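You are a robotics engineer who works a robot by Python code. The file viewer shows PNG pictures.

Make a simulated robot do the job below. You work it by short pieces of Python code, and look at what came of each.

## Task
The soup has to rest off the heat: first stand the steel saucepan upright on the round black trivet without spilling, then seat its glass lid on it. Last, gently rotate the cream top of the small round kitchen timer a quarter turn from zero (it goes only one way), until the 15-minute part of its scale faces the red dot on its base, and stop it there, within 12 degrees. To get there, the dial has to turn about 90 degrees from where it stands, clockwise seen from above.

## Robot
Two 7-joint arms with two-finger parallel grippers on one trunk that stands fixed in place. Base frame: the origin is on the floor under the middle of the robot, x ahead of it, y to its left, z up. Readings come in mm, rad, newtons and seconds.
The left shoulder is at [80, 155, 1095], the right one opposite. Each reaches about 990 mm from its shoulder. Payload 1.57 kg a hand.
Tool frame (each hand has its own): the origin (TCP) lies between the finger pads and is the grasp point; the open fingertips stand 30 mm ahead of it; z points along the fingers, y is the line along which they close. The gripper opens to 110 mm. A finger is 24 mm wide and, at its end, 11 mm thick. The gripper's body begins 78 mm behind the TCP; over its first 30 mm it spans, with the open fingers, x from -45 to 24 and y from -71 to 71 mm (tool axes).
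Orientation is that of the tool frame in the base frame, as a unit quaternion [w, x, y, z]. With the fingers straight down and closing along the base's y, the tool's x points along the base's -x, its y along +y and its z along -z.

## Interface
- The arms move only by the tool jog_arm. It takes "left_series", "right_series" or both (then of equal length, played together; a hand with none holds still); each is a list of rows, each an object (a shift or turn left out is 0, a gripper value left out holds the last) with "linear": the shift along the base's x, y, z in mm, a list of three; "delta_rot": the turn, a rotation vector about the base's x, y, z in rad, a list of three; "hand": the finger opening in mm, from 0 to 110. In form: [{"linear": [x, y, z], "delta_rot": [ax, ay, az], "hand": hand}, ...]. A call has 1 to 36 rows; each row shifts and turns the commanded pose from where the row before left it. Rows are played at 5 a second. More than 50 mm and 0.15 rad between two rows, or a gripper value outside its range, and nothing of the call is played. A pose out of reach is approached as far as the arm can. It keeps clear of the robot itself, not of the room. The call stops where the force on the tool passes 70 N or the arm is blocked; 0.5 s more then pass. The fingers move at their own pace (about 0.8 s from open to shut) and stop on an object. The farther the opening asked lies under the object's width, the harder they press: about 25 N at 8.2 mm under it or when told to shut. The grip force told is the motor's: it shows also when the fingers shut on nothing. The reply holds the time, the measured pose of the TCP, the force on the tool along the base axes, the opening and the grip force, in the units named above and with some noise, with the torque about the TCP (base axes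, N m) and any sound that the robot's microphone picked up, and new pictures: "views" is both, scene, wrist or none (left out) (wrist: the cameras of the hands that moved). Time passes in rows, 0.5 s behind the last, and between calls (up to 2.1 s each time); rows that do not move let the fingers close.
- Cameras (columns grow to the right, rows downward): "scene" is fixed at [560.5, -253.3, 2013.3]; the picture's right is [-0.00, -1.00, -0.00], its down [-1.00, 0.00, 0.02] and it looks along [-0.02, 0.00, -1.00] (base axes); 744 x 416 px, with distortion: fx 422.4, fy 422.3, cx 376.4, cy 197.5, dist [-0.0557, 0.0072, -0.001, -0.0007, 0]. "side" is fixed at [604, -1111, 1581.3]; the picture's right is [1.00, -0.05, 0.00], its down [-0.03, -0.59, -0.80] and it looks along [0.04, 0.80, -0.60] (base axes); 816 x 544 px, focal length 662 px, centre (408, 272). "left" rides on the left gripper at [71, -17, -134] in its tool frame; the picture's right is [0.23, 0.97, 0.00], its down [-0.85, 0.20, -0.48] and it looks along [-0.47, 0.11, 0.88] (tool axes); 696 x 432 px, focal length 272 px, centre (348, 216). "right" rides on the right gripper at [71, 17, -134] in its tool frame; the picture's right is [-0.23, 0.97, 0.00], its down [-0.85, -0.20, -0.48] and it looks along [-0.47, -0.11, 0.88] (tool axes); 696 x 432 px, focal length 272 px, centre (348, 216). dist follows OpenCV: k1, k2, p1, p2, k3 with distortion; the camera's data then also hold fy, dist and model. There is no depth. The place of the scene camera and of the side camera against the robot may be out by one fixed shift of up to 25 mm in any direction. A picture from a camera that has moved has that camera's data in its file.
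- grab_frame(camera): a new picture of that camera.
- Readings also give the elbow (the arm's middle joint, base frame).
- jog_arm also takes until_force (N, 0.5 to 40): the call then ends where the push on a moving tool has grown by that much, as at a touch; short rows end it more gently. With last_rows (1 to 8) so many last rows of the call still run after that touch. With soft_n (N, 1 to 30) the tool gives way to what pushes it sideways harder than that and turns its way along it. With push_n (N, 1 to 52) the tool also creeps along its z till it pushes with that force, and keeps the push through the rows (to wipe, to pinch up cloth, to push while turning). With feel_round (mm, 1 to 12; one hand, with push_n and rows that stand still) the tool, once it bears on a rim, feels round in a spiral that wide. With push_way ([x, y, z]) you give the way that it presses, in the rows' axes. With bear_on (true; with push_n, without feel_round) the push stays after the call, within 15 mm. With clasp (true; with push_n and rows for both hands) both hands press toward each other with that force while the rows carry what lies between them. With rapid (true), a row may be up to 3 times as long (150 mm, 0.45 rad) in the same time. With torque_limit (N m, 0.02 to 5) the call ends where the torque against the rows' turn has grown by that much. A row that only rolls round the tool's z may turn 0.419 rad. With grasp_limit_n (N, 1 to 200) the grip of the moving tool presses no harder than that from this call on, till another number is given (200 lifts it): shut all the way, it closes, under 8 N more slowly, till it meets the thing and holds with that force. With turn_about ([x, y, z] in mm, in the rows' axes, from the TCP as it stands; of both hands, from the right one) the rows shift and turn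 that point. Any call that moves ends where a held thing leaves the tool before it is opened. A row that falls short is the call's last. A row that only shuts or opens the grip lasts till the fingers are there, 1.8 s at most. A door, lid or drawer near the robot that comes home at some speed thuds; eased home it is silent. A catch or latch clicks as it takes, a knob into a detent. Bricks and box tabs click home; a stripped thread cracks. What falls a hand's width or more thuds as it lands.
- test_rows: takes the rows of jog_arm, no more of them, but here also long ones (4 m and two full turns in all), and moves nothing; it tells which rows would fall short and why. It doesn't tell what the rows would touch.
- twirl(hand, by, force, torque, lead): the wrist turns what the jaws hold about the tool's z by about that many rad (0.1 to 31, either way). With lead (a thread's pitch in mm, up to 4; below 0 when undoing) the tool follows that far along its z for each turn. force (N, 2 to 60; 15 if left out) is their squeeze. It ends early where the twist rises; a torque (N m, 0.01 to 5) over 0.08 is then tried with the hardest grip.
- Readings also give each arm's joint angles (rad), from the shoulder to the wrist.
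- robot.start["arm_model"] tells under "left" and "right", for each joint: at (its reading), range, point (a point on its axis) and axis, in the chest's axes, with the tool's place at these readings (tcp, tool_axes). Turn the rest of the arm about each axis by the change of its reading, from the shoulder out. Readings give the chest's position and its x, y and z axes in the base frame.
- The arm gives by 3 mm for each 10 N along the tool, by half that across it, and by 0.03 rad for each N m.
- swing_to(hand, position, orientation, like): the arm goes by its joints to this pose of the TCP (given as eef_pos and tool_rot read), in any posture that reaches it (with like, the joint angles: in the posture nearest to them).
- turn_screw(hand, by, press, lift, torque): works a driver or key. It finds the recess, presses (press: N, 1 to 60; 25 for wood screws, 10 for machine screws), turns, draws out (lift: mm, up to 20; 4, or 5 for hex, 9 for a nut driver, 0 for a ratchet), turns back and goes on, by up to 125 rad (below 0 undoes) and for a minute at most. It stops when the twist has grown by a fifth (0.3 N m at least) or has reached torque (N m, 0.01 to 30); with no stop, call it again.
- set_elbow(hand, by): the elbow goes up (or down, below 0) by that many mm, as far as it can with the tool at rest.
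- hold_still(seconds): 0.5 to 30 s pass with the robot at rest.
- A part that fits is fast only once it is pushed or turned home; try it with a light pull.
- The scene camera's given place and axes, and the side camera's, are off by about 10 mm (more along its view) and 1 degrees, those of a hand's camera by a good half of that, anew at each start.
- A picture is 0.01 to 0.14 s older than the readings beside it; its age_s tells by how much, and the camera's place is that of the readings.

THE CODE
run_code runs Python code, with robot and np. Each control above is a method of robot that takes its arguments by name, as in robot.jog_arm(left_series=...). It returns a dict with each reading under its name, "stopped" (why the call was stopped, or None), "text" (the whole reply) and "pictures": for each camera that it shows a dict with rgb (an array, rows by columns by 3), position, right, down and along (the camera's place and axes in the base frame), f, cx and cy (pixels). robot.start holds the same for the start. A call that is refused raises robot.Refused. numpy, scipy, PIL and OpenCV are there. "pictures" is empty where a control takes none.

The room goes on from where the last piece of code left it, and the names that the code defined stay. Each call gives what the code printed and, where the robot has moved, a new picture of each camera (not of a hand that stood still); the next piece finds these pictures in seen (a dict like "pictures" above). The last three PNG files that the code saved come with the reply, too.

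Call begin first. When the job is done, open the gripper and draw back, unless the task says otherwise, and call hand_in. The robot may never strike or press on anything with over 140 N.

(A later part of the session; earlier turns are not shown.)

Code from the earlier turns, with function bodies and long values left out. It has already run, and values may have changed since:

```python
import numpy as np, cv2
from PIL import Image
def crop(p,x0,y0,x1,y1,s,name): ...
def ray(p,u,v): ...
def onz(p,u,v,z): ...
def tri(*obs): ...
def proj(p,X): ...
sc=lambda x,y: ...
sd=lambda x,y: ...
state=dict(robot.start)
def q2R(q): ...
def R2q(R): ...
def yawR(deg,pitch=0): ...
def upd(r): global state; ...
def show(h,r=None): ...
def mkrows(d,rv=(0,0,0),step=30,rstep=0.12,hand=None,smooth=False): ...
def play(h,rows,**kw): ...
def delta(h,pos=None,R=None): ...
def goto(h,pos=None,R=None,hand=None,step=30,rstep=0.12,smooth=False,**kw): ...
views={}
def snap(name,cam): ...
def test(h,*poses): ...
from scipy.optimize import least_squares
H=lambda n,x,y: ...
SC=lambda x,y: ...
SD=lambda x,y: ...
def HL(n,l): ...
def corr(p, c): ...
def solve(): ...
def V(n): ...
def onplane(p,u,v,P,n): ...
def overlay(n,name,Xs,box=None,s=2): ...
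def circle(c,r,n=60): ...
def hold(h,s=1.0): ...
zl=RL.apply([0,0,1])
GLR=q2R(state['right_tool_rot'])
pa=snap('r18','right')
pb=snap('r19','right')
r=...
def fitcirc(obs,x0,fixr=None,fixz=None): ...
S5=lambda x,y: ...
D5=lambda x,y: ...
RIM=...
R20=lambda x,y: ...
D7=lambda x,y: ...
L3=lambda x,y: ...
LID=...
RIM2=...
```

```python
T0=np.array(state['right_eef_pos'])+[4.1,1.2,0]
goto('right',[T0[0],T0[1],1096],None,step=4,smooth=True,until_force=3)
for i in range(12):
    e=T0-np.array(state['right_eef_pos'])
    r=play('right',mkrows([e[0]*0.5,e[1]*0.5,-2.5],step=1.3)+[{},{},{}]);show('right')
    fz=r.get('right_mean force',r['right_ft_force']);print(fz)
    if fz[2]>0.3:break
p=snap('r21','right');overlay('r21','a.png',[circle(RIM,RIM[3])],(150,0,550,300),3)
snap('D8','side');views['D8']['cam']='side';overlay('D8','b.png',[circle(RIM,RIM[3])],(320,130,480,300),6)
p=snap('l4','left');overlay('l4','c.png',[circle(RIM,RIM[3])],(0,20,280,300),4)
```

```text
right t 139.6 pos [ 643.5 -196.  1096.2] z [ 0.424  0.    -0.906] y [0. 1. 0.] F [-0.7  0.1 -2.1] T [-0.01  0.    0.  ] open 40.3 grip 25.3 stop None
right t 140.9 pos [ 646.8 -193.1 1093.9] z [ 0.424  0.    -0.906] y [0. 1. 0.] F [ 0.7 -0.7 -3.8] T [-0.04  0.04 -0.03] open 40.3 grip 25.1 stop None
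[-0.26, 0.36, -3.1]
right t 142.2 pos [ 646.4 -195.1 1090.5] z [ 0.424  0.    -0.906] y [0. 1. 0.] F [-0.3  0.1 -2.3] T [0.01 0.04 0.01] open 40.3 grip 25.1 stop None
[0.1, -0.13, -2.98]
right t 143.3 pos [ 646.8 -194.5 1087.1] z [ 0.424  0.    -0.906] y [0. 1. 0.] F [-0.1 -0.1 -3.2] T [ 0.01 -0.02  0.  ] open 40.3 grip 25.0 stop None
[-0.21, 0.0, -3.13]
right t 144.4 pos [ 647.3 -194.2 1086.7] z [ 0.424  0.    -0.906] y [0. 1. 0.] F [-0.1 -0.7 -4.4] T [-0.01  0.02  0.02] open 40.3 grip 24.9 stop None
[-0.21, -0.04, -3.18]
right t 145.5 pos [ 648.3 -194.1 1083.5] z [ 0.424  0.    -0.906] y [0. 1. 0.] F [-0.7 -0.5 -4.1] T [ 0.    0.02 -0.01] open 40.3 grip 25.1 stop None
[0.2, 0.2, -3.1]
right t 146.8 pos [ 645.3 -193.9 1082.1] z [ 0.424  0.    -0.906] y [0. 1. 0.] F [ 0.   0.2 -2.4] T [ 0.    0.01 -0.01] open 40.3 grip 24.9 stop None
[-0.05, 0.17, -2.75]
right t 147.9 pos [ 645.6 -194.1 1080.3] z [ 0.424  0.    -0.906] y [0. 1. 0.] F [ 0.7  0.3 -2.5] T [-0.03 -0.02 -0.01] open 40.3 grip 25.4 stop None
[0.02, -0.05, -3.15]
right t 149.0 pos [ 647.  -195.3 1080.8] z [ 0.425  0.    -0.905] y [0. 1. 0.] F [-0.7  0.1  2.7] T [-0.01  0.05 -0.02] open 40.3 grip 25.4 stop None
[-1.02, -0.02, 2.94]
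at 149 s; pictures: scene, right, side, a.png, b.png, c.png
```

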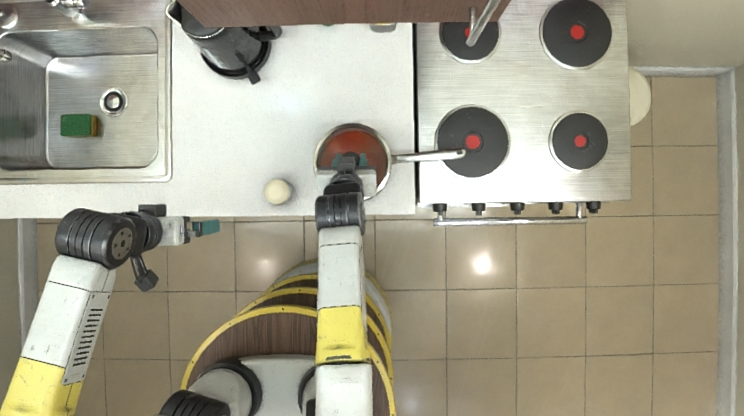

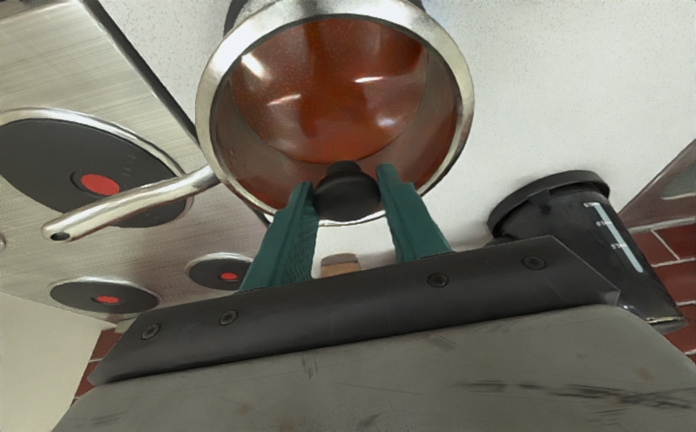

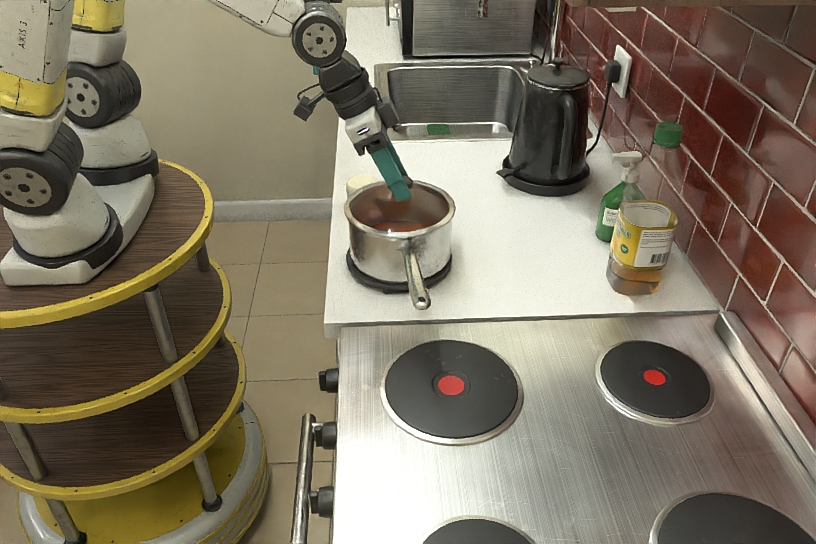

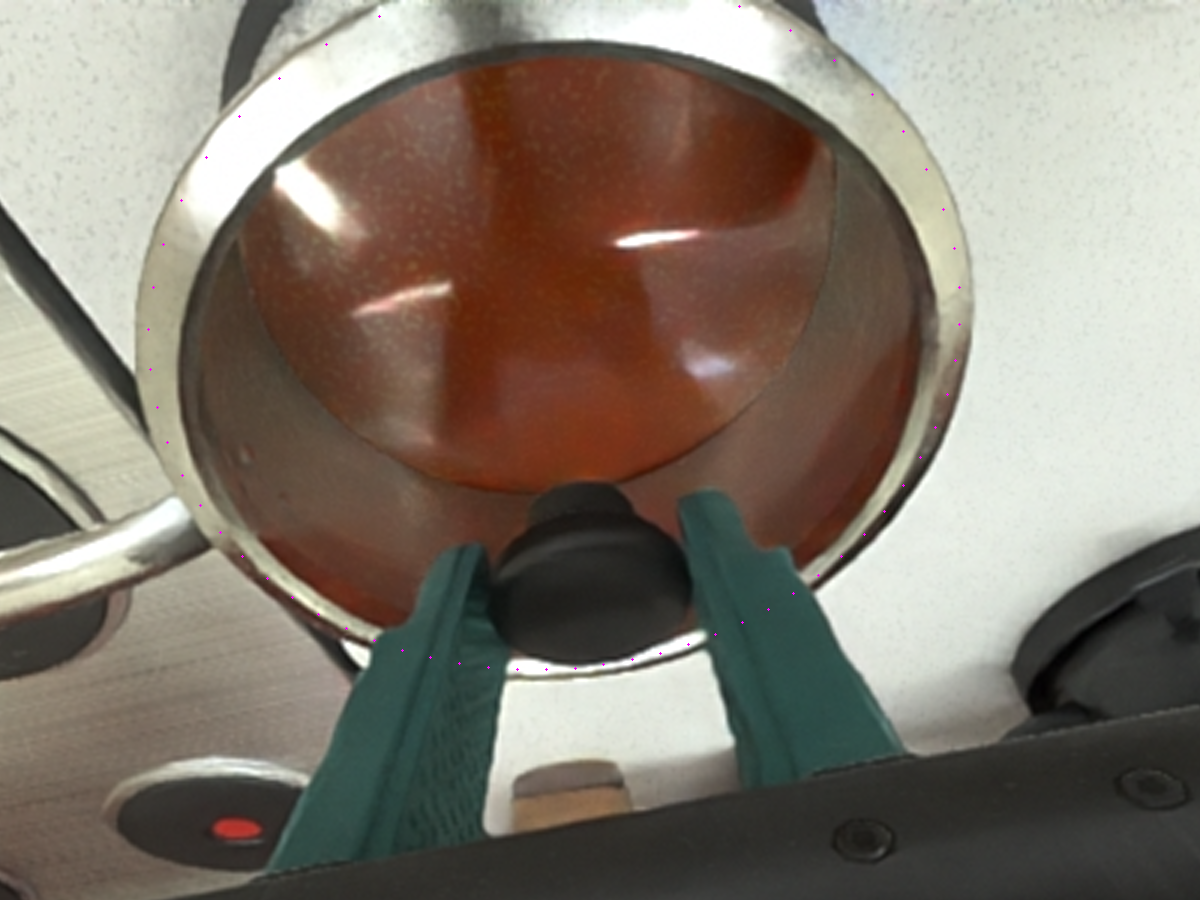

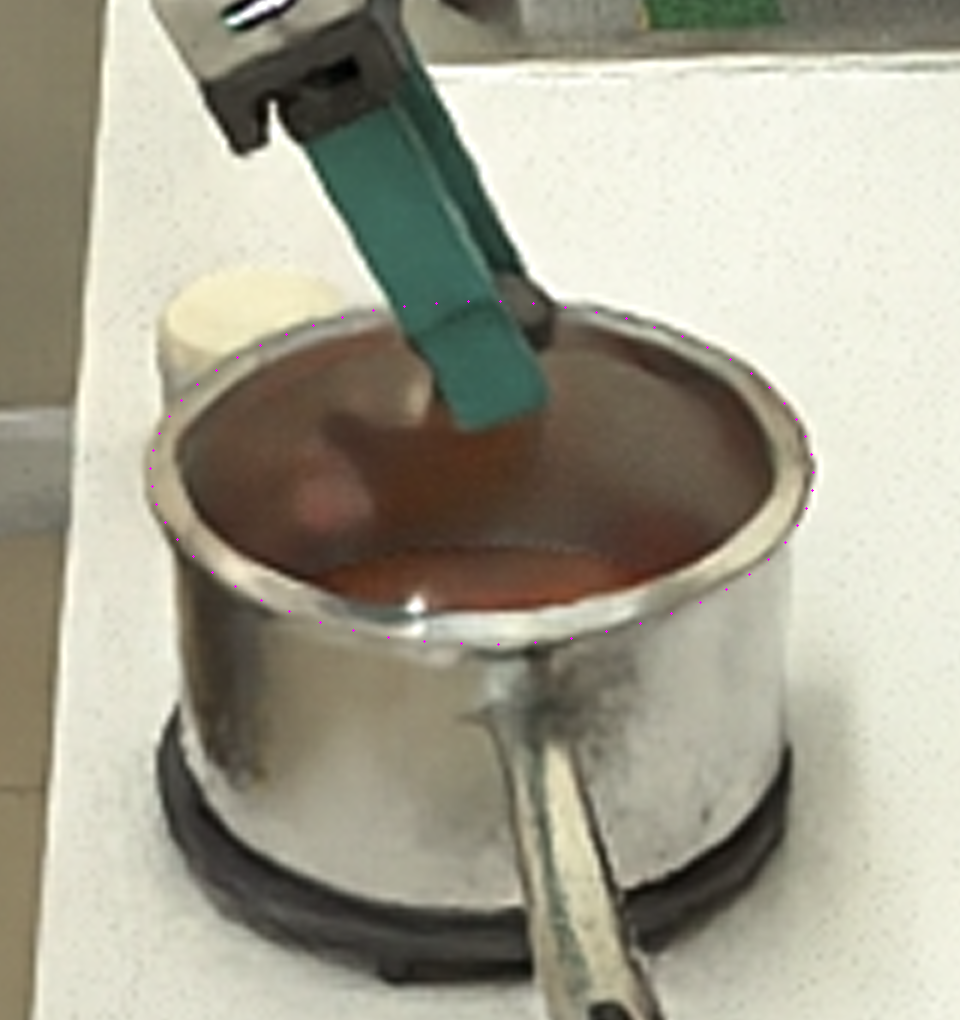

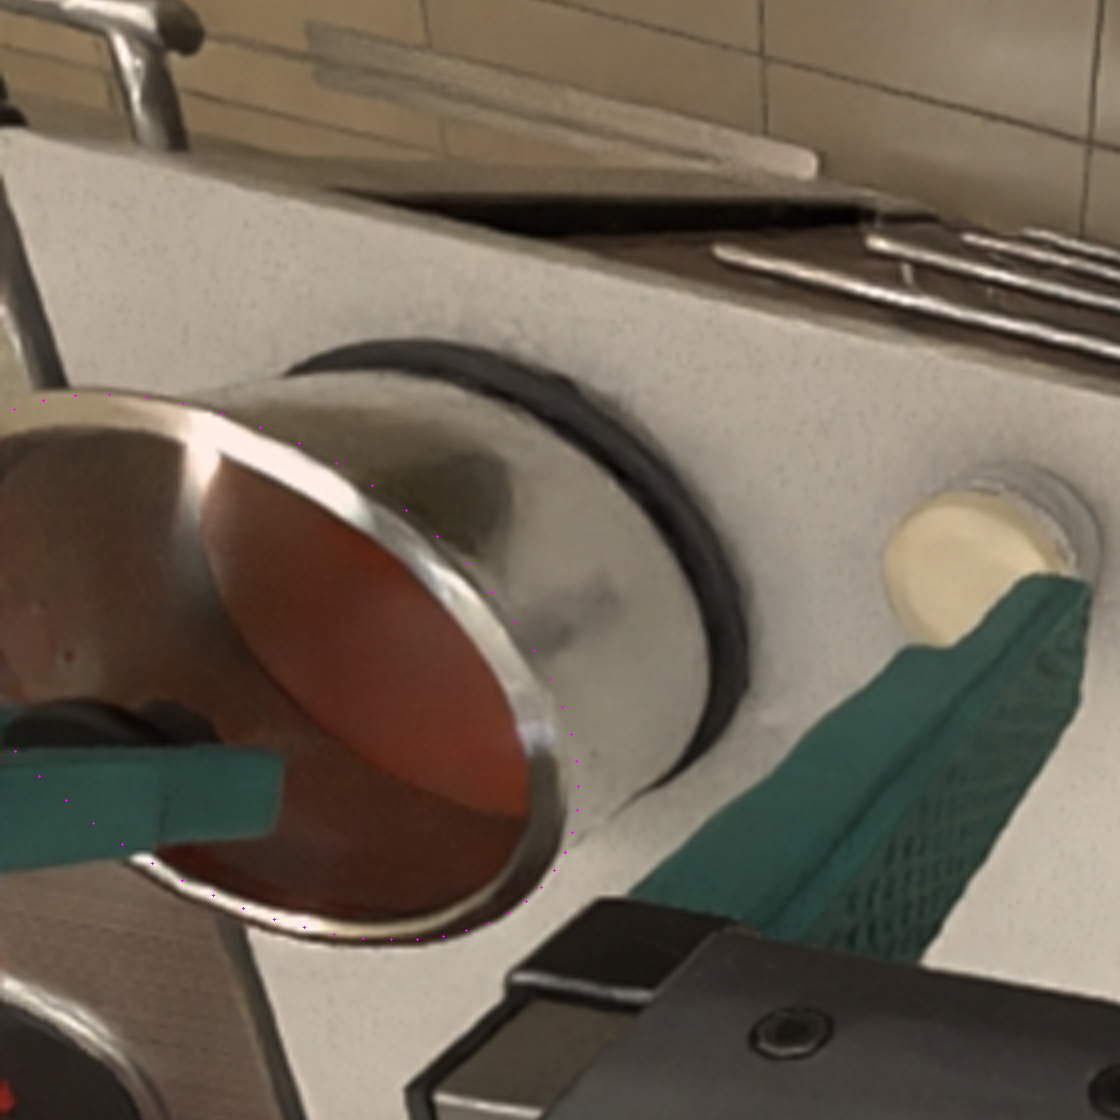

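```python
play('right',[{'hand':38},{'hand':42},{'hand':48},{'hand':62},{}]);show('right')
r=play('right',mkrows(-zl*70,step=12)+[{}],until_force=4);show('right')
goto('right',[560,-200,1190],yawR(30,25),hand=110)
p=snap('r22','right');crop(p,0,0,696,432,2,'a.png')
goto('left',[520,200,1180],yawR(0))
TM=np.array([588.2,-2.9,963.3])
Rv=yawR(52,42)
test('right',([500,-110,1090],Rv),([510,-100,1030],Rv))
```

```text
right t 151.0 pos [ 646.8 -195.6 1080.7] z [ 0.425 -0.    -0.905] y [0.002 1.    0.   ] F [0.6 0.8 0. ] T [ 0.01  0.   -0.02] open 62.3 grip 0.0 stop None
right t 154.4 pos [ 616.8 -196.4 1142.1] z [ 0.425  0.    -0.905] y [0. 1. 0.] F [-0.2  0.9 -0.7] T [ 0.    0.04 -0.01] open 62.3 grip 0.0 stop None
right t 155.8 pos [ 559.6 -199.6 1188.5] z [ 0.367  0.206 -0.907] y [-0.501  0.865 -0.006] F [-0.2 -0.2 -1.4] T [0.01 0.01 0.02] open 109.9 grip 0.1 stop None
left t 157.6 pos [ 518.6  199.1 1180.4] z [ 0.004  0.002 -1.   ] y [0.002 1.    0.002] F [-0.3 -0.4 -0.2] T [-0.03  0.   -0.03] open 110.2 grip 0.1 stop None
every row is in reach
at 158 s; pictures: scene, right, left, side, a.png
```

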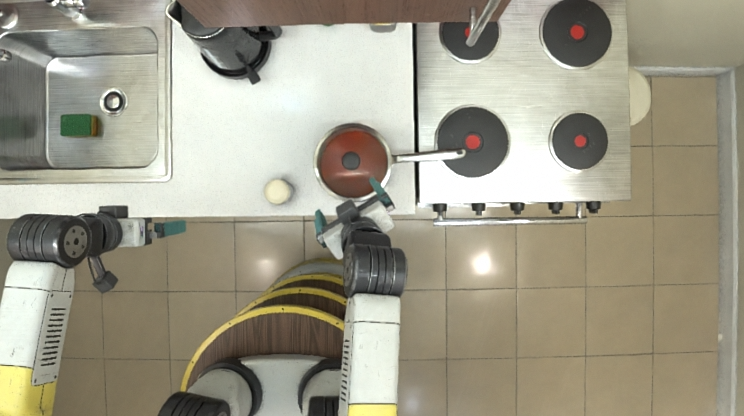

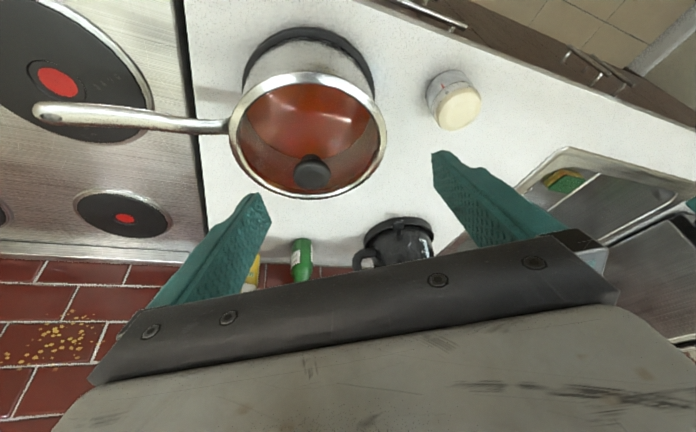

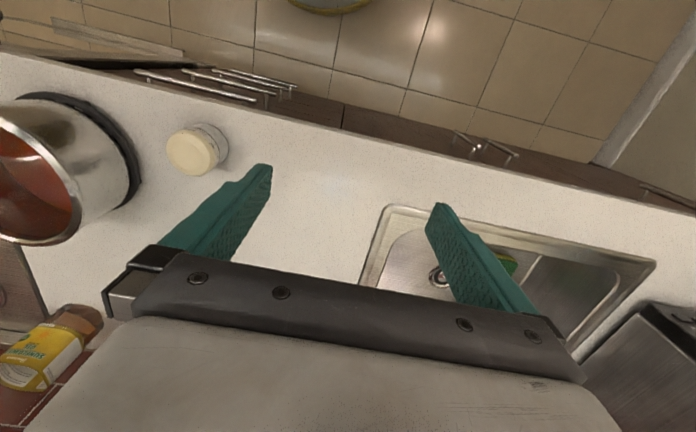

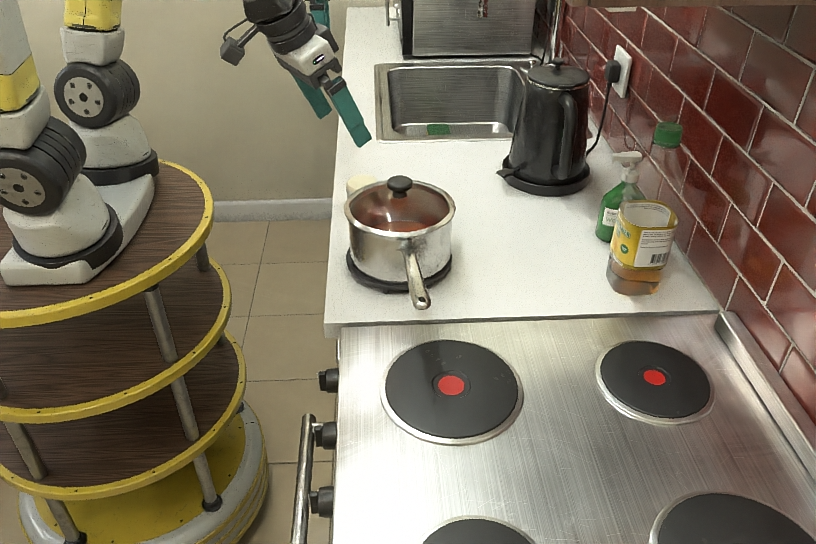

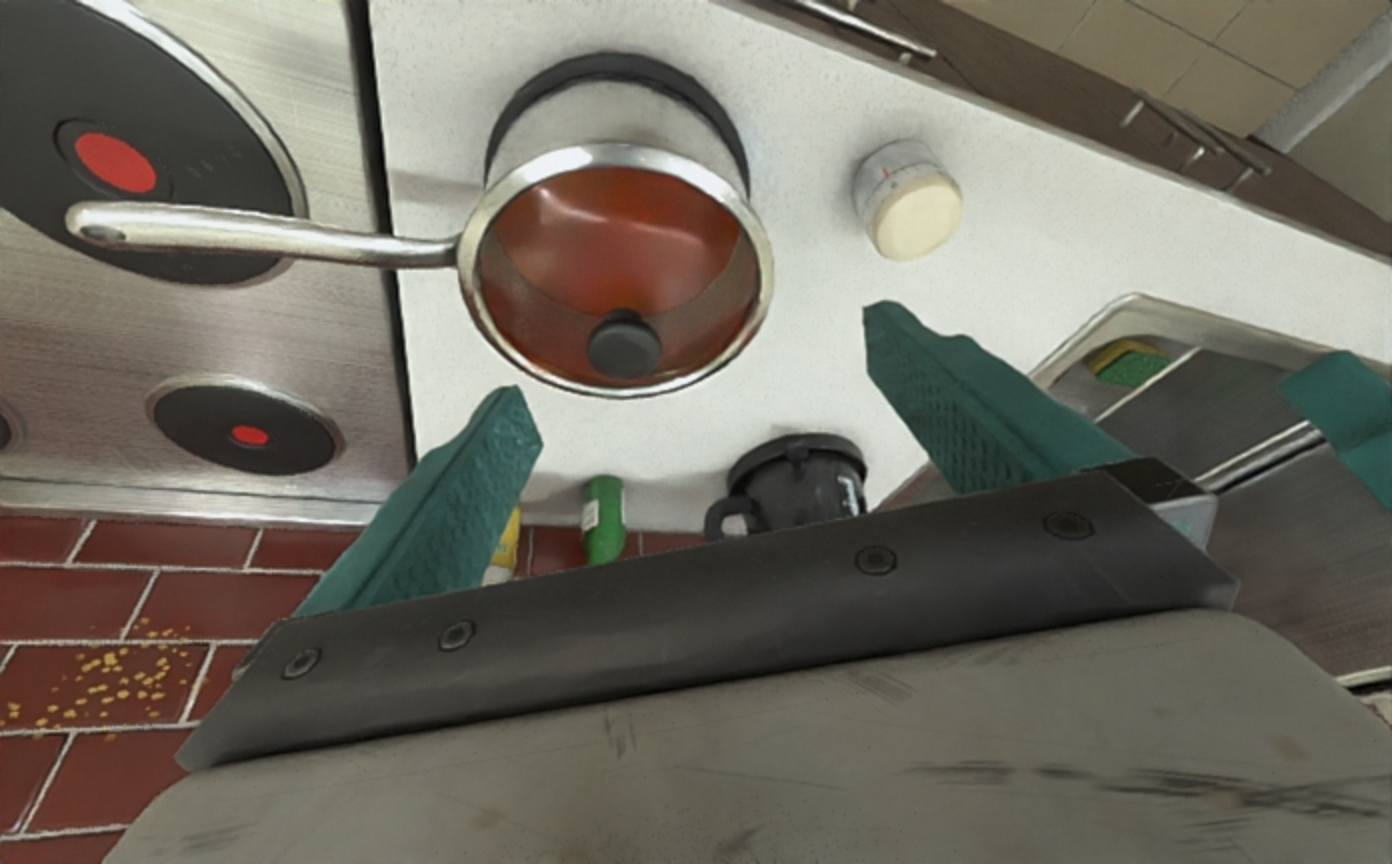

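```python
Rv=yawR(42,48)
test('right',([485,-90,1100],Rv),([490,-85,1015],Rv))
goto('right',[485,-90,1100],Rv)
goto('right',[490,-85,1015],Rv,step=15,until_force=4)
hold('right',0.5)
def tview(name,fn,half=55,s=8):
    p=snap(name,'right' if name[0]=='r' else 'left');u,v=proj(V(name),[TM[0],TM[1],938])[0]
    im=Image.fromarray(p['rgb']).crop((int(u-half),int(v-half),int(u+half),int(v+half))).resize((2*half*s,2*half*s),Image.BICUBIC).rotate(180);im.save(fn);print(int(u-half),int(v-half))
tview('r23','a.png')
```

```text
every row is in reach
right t 159.2 pos [ 485.5  -90.6 1098.7] z [ 0.554  0.496 -0.669] y [-0.664  0.747  0.003] F [ 0.  -0.6 -0.6] T [ 0.01 -0.02 -0.03] open 109.9 grip 0.1 stop None
right t 162.9 pos [ 489.7  -84.4 1016.3] z [ 0.553  0.503 -0.664] y [-0.673  0.74   0.001] F [ 0.4  0.3 -0.1] T [ 0.   -0.02 -0.02] open 109.9 grip 0.0 stop None
right t 163.4 pos [ 489.7  -84.4 1016.6] z [ 0.553  0.502 -0.665] y [-0.674  0.739 -0.002] F [ 0.1 -0.5 -0.1] T [0.02 0.01 0.  ] open 109.9 grip 0.1 stop None
290 114
at 163 s; pictures: scene, right, side, a.png
```

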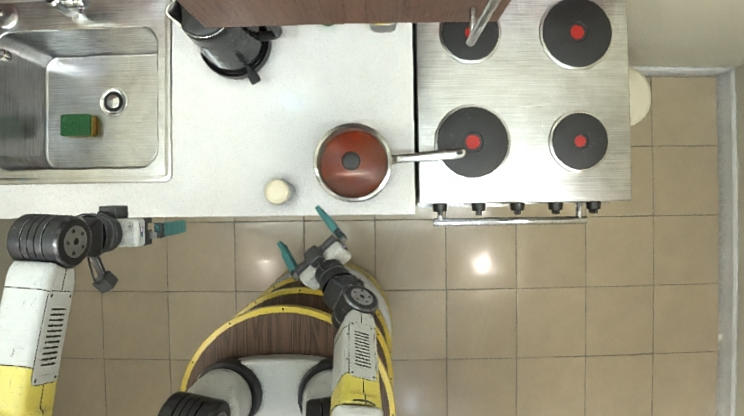

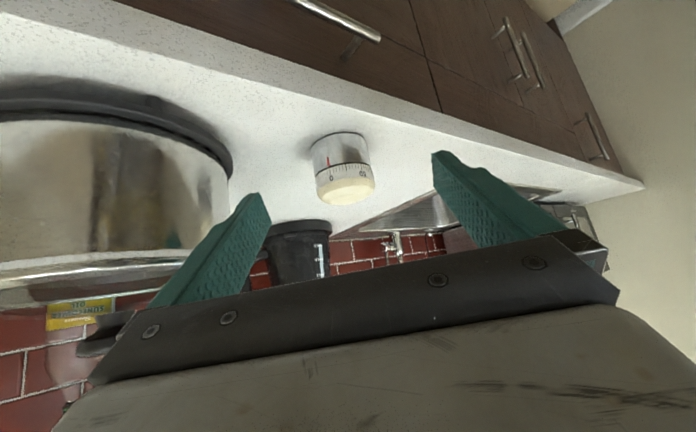

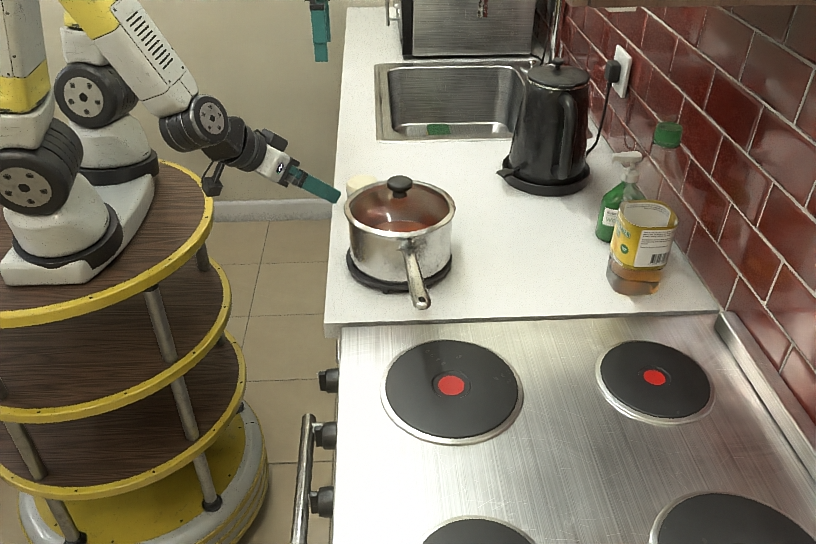

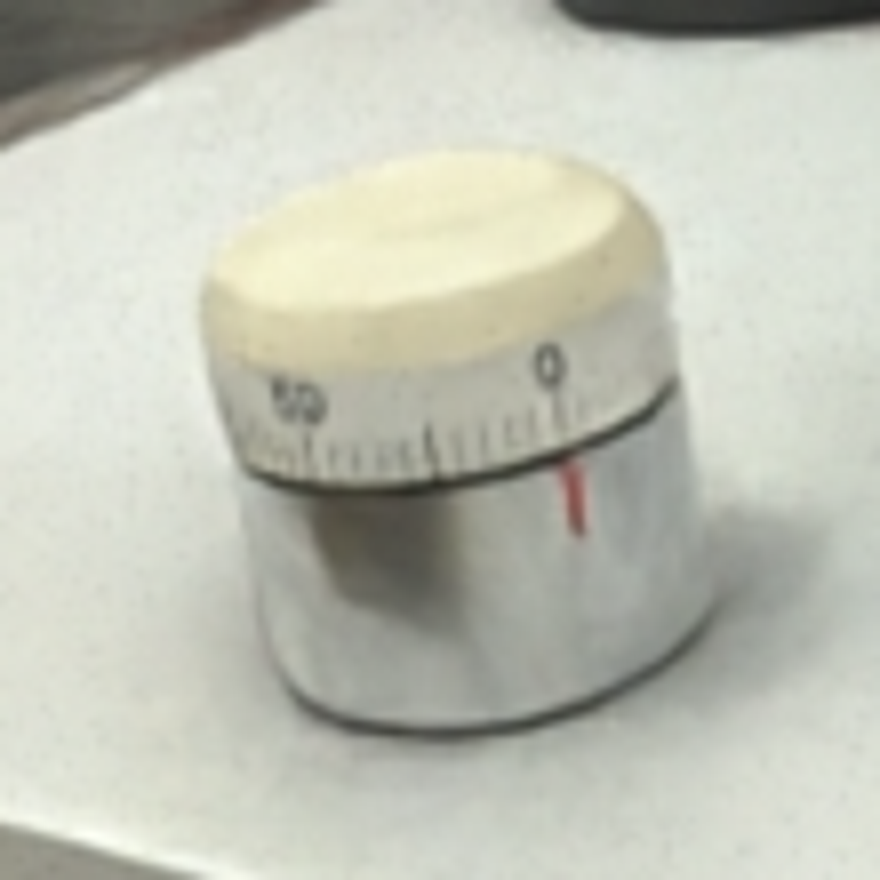

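```python
test('left',([588,-3,1100],yawR(-30)),([588,-3,971],yawR(-30)),([588,-3,971],yawR(-75)),([588,-3,971],yawR(-125)),([588,-3,1100],yawR(-125)))
goto('left',[588,20,1130],yawR(-30),hand=90)
goto('left',[588,-3,1040],yawR(-30),step=15,until_force=4)
hold('left',0.5)
R23=lambda x,y:('r23',290+110-x/8,114+110-y/8)
SEAM=fitcirc([R23(238,465),R23(300,488),R23(380,493),R23(480,480),R23(570,454),R23(640,417),R23(681,378)],[588,-3,936,30],fixr=30)
BOT=fitcirc([R23(290,692),R23(350,730),R23(440,740),R23(560,718),R23(660,668),R23(712,610)],[588,-3,908,30],fixz=908)
p=snap('l5','left');overlay('l5','a.png',[circle(TM,30,30),circle(TM,25,30)],(230,50,470,260),5)
tview('r24','b.png',70,6)
print(state['text'])
```

```text
every row is in reach
left t 165.3 pos [ 588.7   20.4 1131.2] z [ 0.  0. -1.] y [0.495 0.869 0.   ] F [-1.6 -1.2 -1. ] T [ 0.02 -0.03 -0.01] open 90.3 grip 0.1 stop None
left t 169.5 pos [ 588.2   -3.8 1037.1] z [-0.002 -0.001 -1.   ] y [ 0.502  0.865 -0.002] F [ 0.4 -0.1  0.2] T [ 0.04  0.02 -0.05] open 90.3 grip 0.1 stop None
left t 170.0 pos [ 588.1   -3.9 1037.3] z [-0.002 -0.001 -1.   ] y [ 0.502  0.865 -0.002] F [-1.   0.1  0.3] T [ 0.01  0.   -0.01] open 90.3 grip 0.2 stop None
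[577.  -15.6 951.8  30. ] [-0.  -0.   0.1 -0.   0.  -0.1  0.1  0. ]
[594.   -2.2 908.   31.2] [-0.2  0.2  0.2 -0.1 -0.4  0.2 -0. ]
275 99
time: 170.0
left_eef_pos: [588.1, -3.9, 1037.3]
left_tool_rot: [-0.001, 0.26, 0.966, -0.001]
left_ft_force: [-1.0, 0.1, 0.3]
left_mean force: [-0.29, 0.03, -0.02]
left_ft_torque: [0.01, 0.0, -0.01]
left_opening: 90.3
left_finger_force: 0.2
left_joint angles: [-0.302, 0.518, 0.068, 1.644, -0.211, 1.045, -0.051]
left_elbow: [295.3, 136.9, 1421.4]
right_eef_pos: [489.7, -84.9, 1016.7]
right_tool_rot: [0.382, -0.329, 0.851, 0.149]
right_ft_force: [-0.1, -0.2, -1.2]
right_mean force: [0.08, 0.02, -0.23]
right_ft_torque: [0.03, -0.03, -0.02]
right_opening: 109.9
right_finger_force: 0.0
right_joint angles: [-0.072, 0.12, -0.216, 2.56, 1.805, 0.524, -2.609]
right_elbow: [165.6, -216.1, 1475.6]
chest position: [83.3, -0.7, 1094.3]
chest axes: [[1.0, 0.0, -0.0029], [0.0, 1.0, 0.0004], [0.0029, -0.0004, 1.0]]
at 170 s; pictures: scene, left, side, a.png, b.png
```

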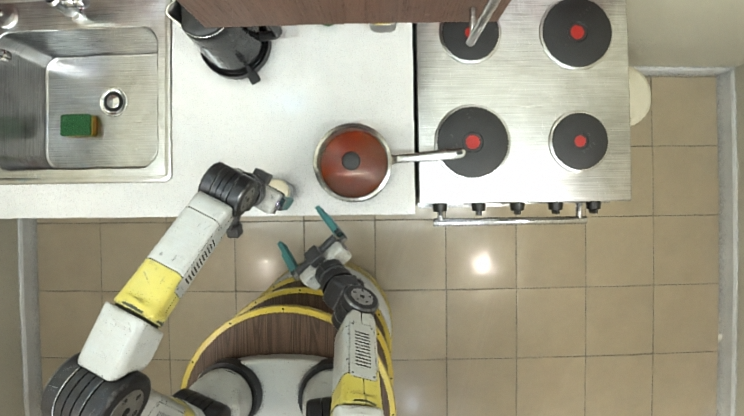

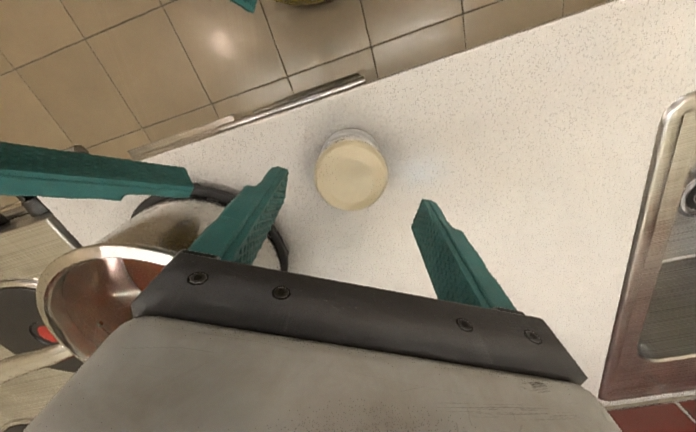

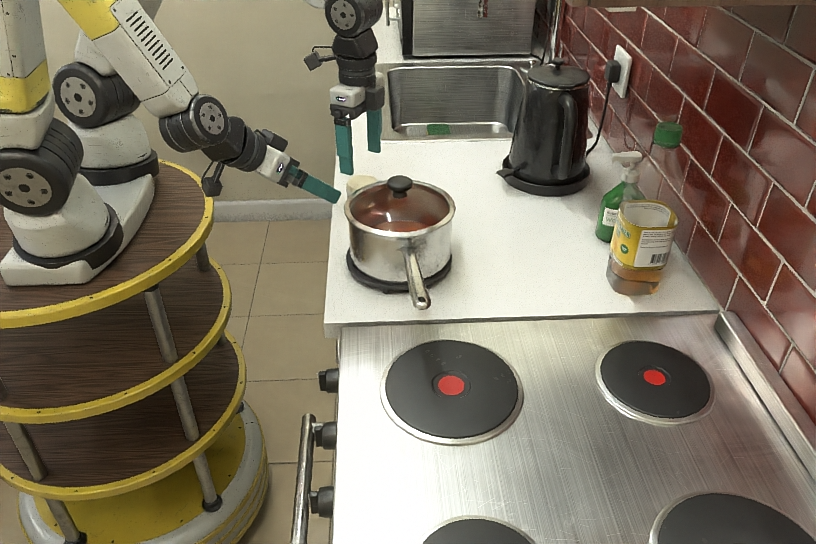

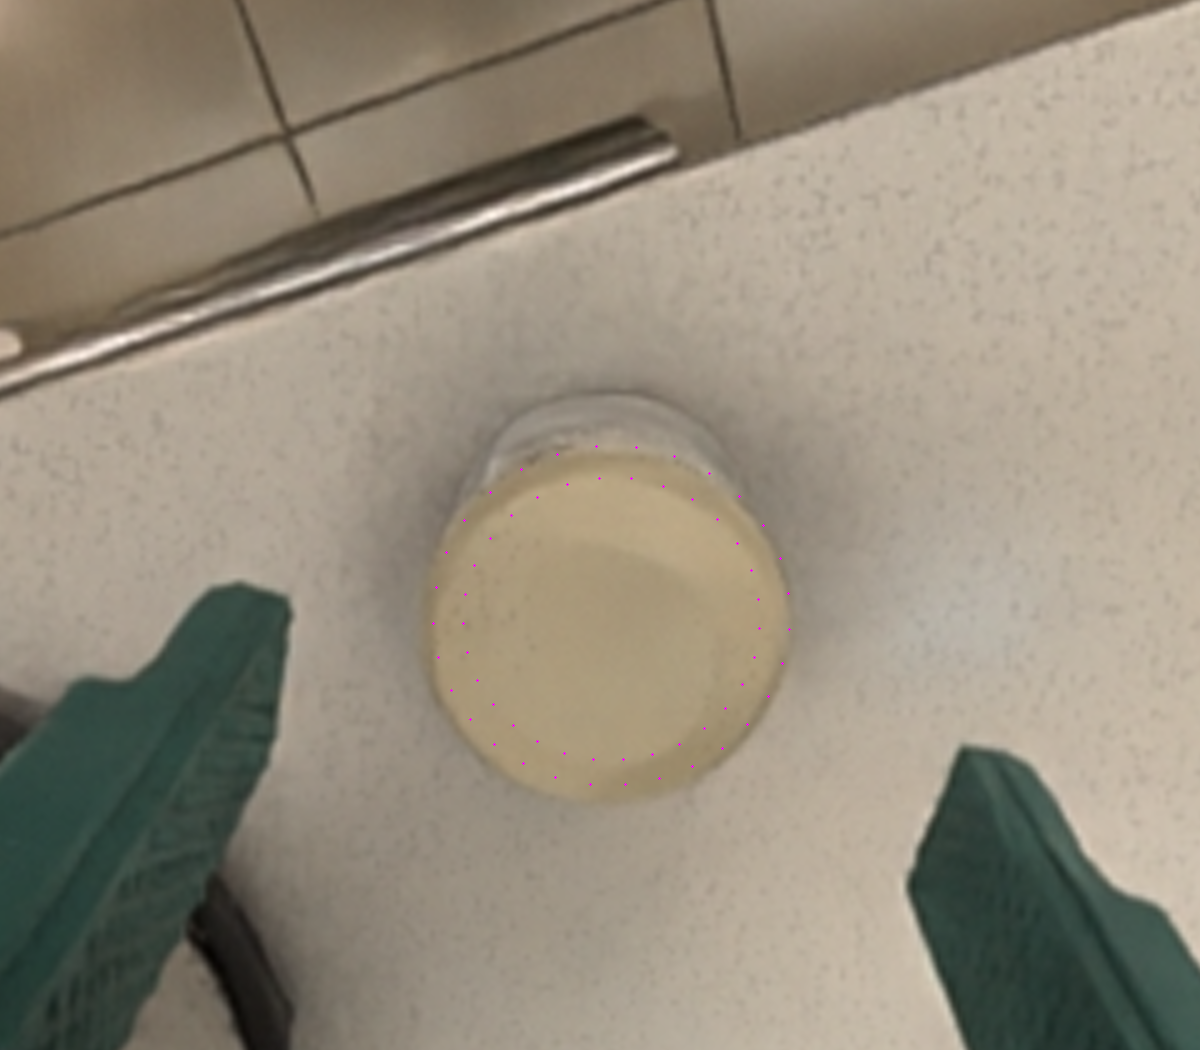

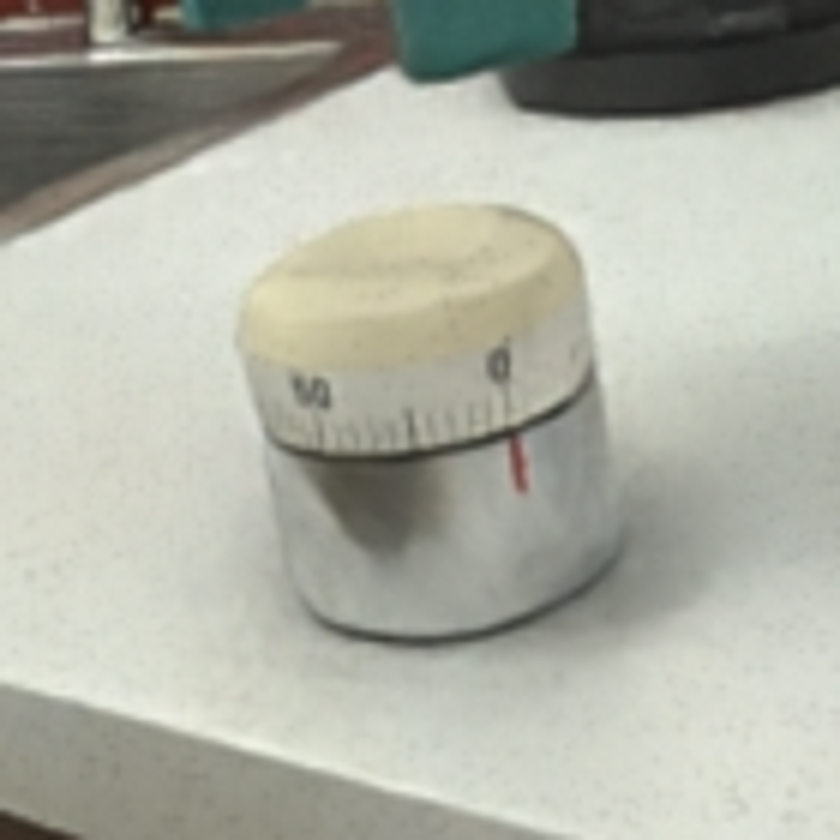

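```python
L5=lambda x,y:('l5',230+x/5,50+y/5)
ob={'seam':[R23(238,465),R23(300,488),R23(380,493),R23(480,480),R23(570,454),R23(640,417),R23(681,378)],
'bot':[R23(290,692),R23(350,730),R23(440,740),R23(560,718),R23(660,668),R23(712,610),L5(610,392),L5(510,425),L5(710,430)],
'sh':[L5(425,620),L5(789,615),L5(610,803),L5(480,755),L5(735,748),R23(200,300),R23(660,235),SC(85,601),SC(129,557),SC(129,645),H('l1',627,140),H('l1',755,135),H('l1',692,208)]}
t=np.linspace(0,2*np.pi,361)
def f(c):
    e=[]
    for k,z in(('seam',c[3]),('bot',c[4]),('sh',c[5])):
        Q=np.stack([c[0]+c[2]*np.cos(t),c[1]+c[2]*np.sin(t),z+0*t],1)
        for n,u,v in ob[k]:
            q=proj(V(n),Q);m=(q[1:]+q[:-1])/2;j=np.argmin(((m-[u,v])**2).sum(1));d=q[j+1]-q[j];d/=np.linalg.norm(d)
            e.append(d[0]*(v-q[j][1])-d[1]*(u-q[j][0]))
    return e
s=least_squares(f,[590,-3,31,938,908,960]);print(s.x.round(1),np.round(s.fun,1))
TC=s.x
def azim(n,u,v,c=None):
    c=TC if c is None else c
    o,d=ray(V(n),u,v);oo=o[:2]-c[:2];a=d[:2]@d[:2];b=2*oo@d[:2];cc=oo@oo-c[2]**2
    tt=(-b-np.sqrt(b*b-4*a*cc))/(2*a);X=o+tt*d
    return round(float(np.degrees(np.arctan2(X[1]-c[1],X[0]-c[0]))),1),round(float(X[2]),1)
for k,a in dict(red=(572,480),zero=(559,415),t55=(431,450),t50=(307,455),creamlow=(400,370),topedge=(400,310)).items():print(k,azim(*R23(*a)))
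```

```text
[590.8  -4.2  31.3 944.2 910.5 961.1] [-0.2 -0.3 -0.2 -0.1  0.1  0.2  1.  -0.7  0.1  0.3  0.1 -0.2  0.2 -0.2
 -0.  -0.1  0.1 -0.5  0.6  0.6 -0.5  0.3  0.5  0.4 -1.3  0.9 -1.5  1.7
 -1.1]
red (-118.0, 940.8)
zero (-118.3, 949.6)
t55 (-148.7, 949.4)
t50 (-179.0, 949.3)
creamlow (-152.1, 960.1)
topedge (-149.5, 967.7)
at 170 s; pictures: none, as the robot has not moved
```

```python
TM=np.array([590.8,-4.2,965])
goto('left',[590.8,-4.2,1005],yawR(-30),hand=80,step=8,until_force=4)
goto('left',[590.8,-4.2,979],yawR(-30),step=4,until_force=4)
hold('left',0.5)
tview('r25','a.png',70,6)
p=snap('l6','left');overlay('l6','b.png',[circle([TC[0],TC[1],961],31.3,30)],(230,90,470,300),5)
```

```text
left t 171.7 pos [ 591.9   -5.4 1005.5] z [-0.002 -0.001 -1.   ] y [ 0.502  0.865 -0.002] F [ 0.  -0.3  0.3] T [-0.02  0.01  0.02] open 79.8 grip 0.1 stop None
left t 173.5 pos [589.5  -3.9 978.2] z [-0.002 -0.001 -1.   ] y [ 0.502  0.865 -0.002] F [-0.7 -0.3  0.4] T [ 0.   -0.03 -0.01] open 79.8 grip 0.1 stop None
left t 174.0 pos [589.3  -3.9 978.5] z [-0.002 -0.001 -1.   ] y [ 0.502  0.865 -0.002] F [-0.6  0.3 -0.2] T [0.   0.01 0.03] open 79.8 grip 0.1 stop None
273 100
at 174 s; pictures: scene, left, side, a.png, b.png
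```

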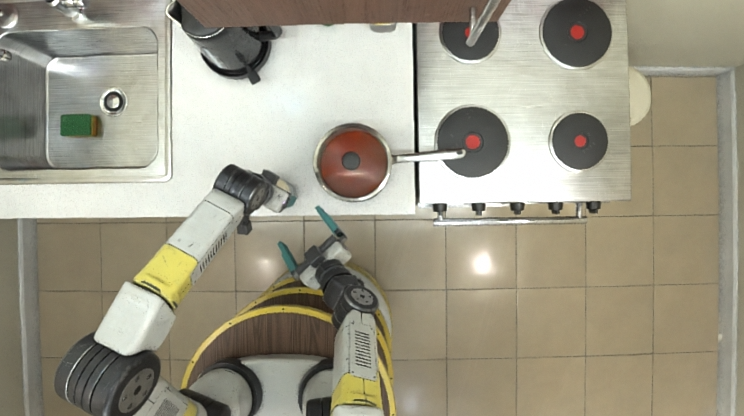

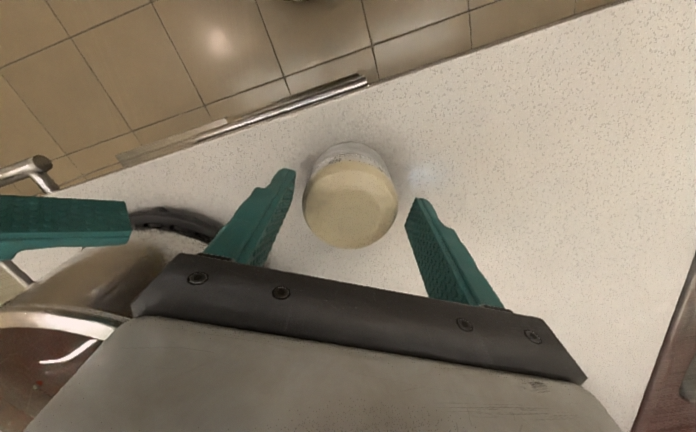

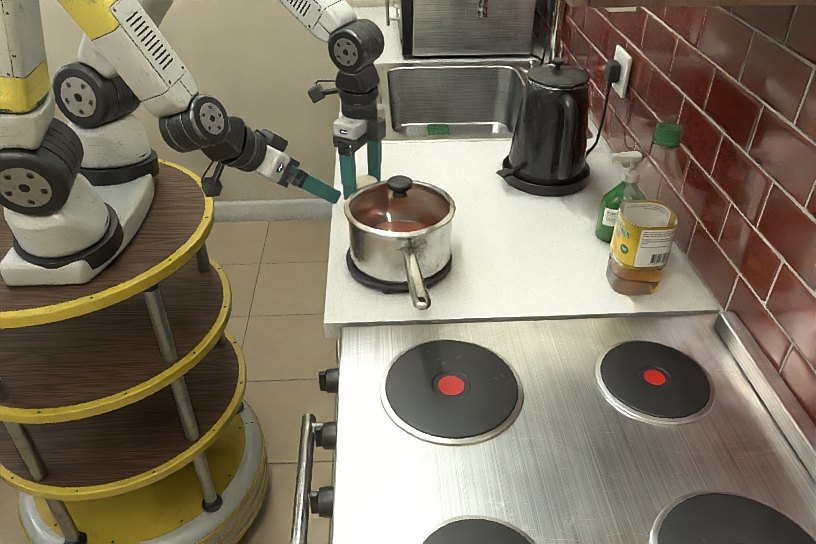

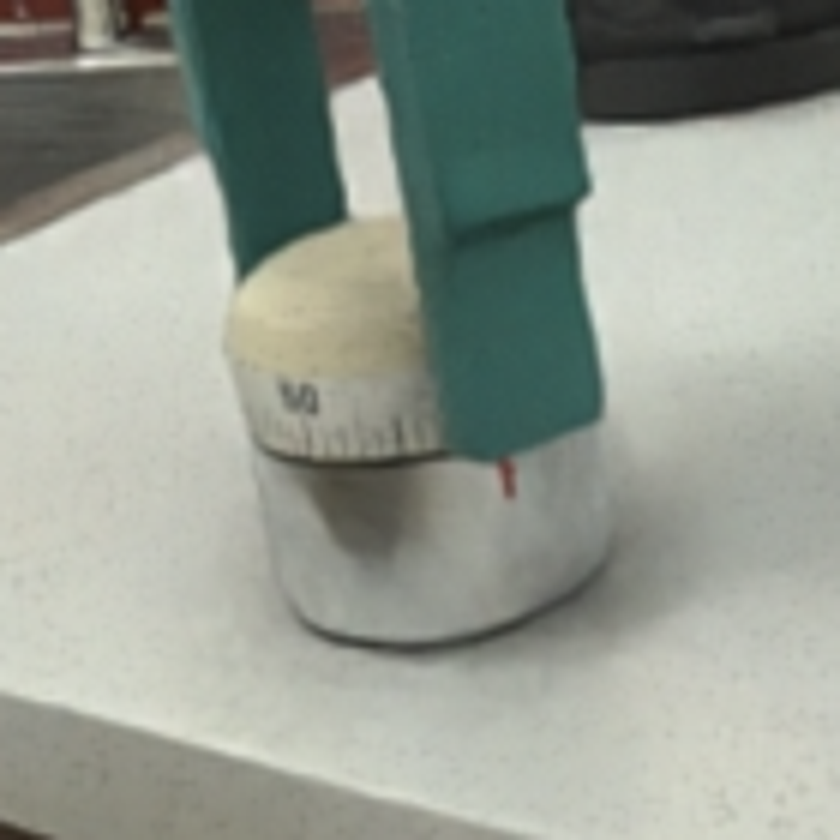

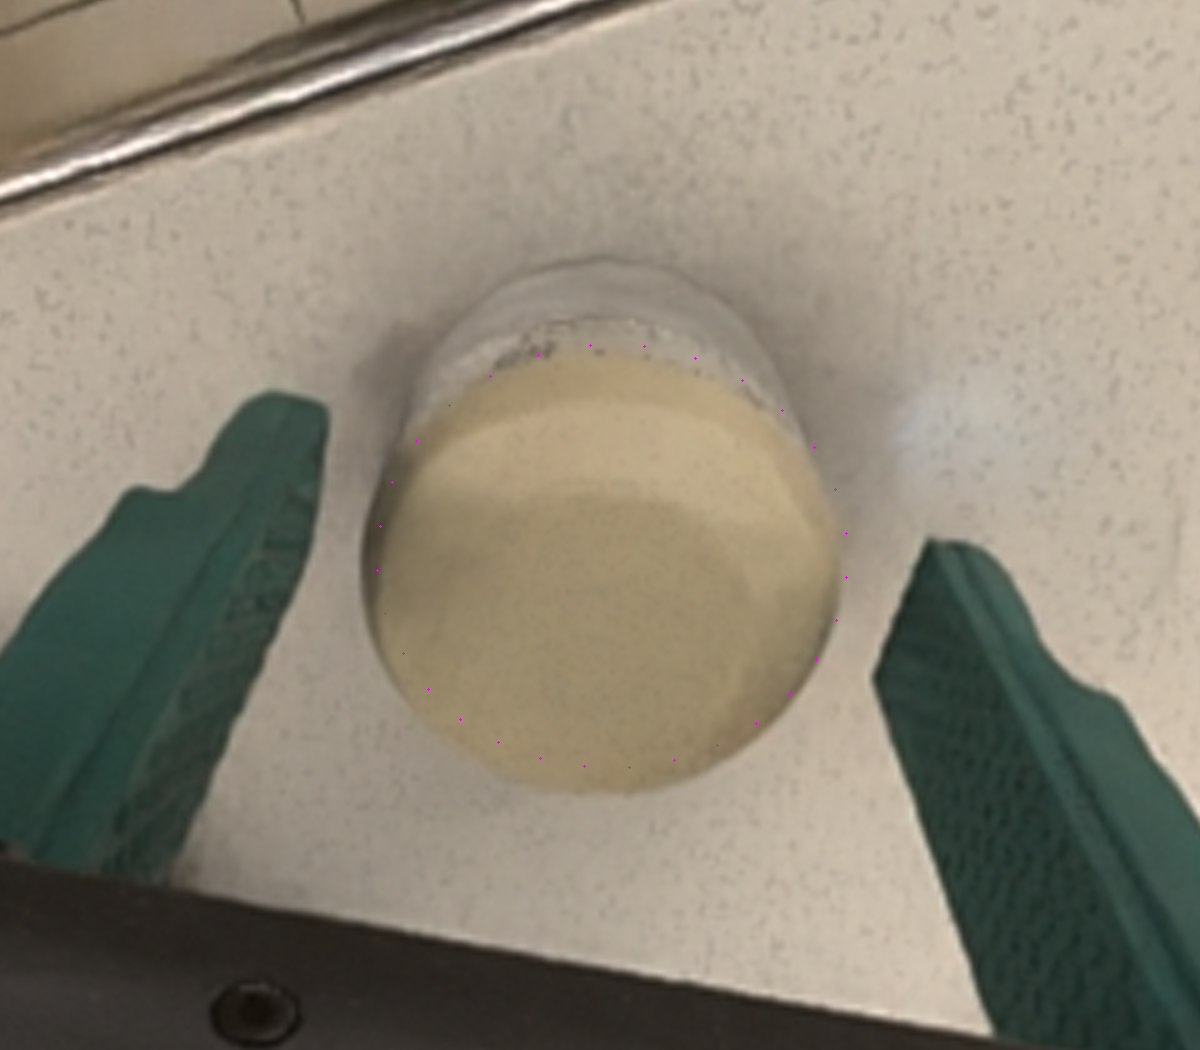

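```python
goto('left',[591.5,-5.6,980],yawR(-30),step=2,hand=70)
play('left',[{'hand':0},{},{},{},{}],grasp_limit_n=14);show('left')
hold('left',0.5);print(state['left_mean force'])
tview('r26','a.png',70,6)
p=snap('l7','left');crop(p,230,90,470,300,5,'b.png')
```

```text
left t 174.8 pos [591.   -4.7 982.3] z [ 0.004 -0.001 -1.   ] y [0.491 0.871 0.001] F [0.4 0.7 0.9] T [0.03 0.   0.03] open 69.9 grip 0.1 stop None
left t 176.4 pos [590.7  -5.7 981. ] z [ 0.001  0.004 -1.   ] y [0.499 0.867 0.004] F [-0.5  0.5  0. ] T [ 0.06 -0.03  0.  ] open 61.0 grip 12.2 stop None
left t 176.9 pos [590.7  -5.7 981. ] z [ 0.001  0.004 -1.   ] y [0.499 0.867 0.004] F [ 0.3 -0.4 -1.2] T [ 0.03  0.   -0.01] open 61.0 grip 11.8 stop None
[-0.44, 0.22, 0.29]
273 100
at 177 s; pictures: scene, left, side, a.png, b.png
```

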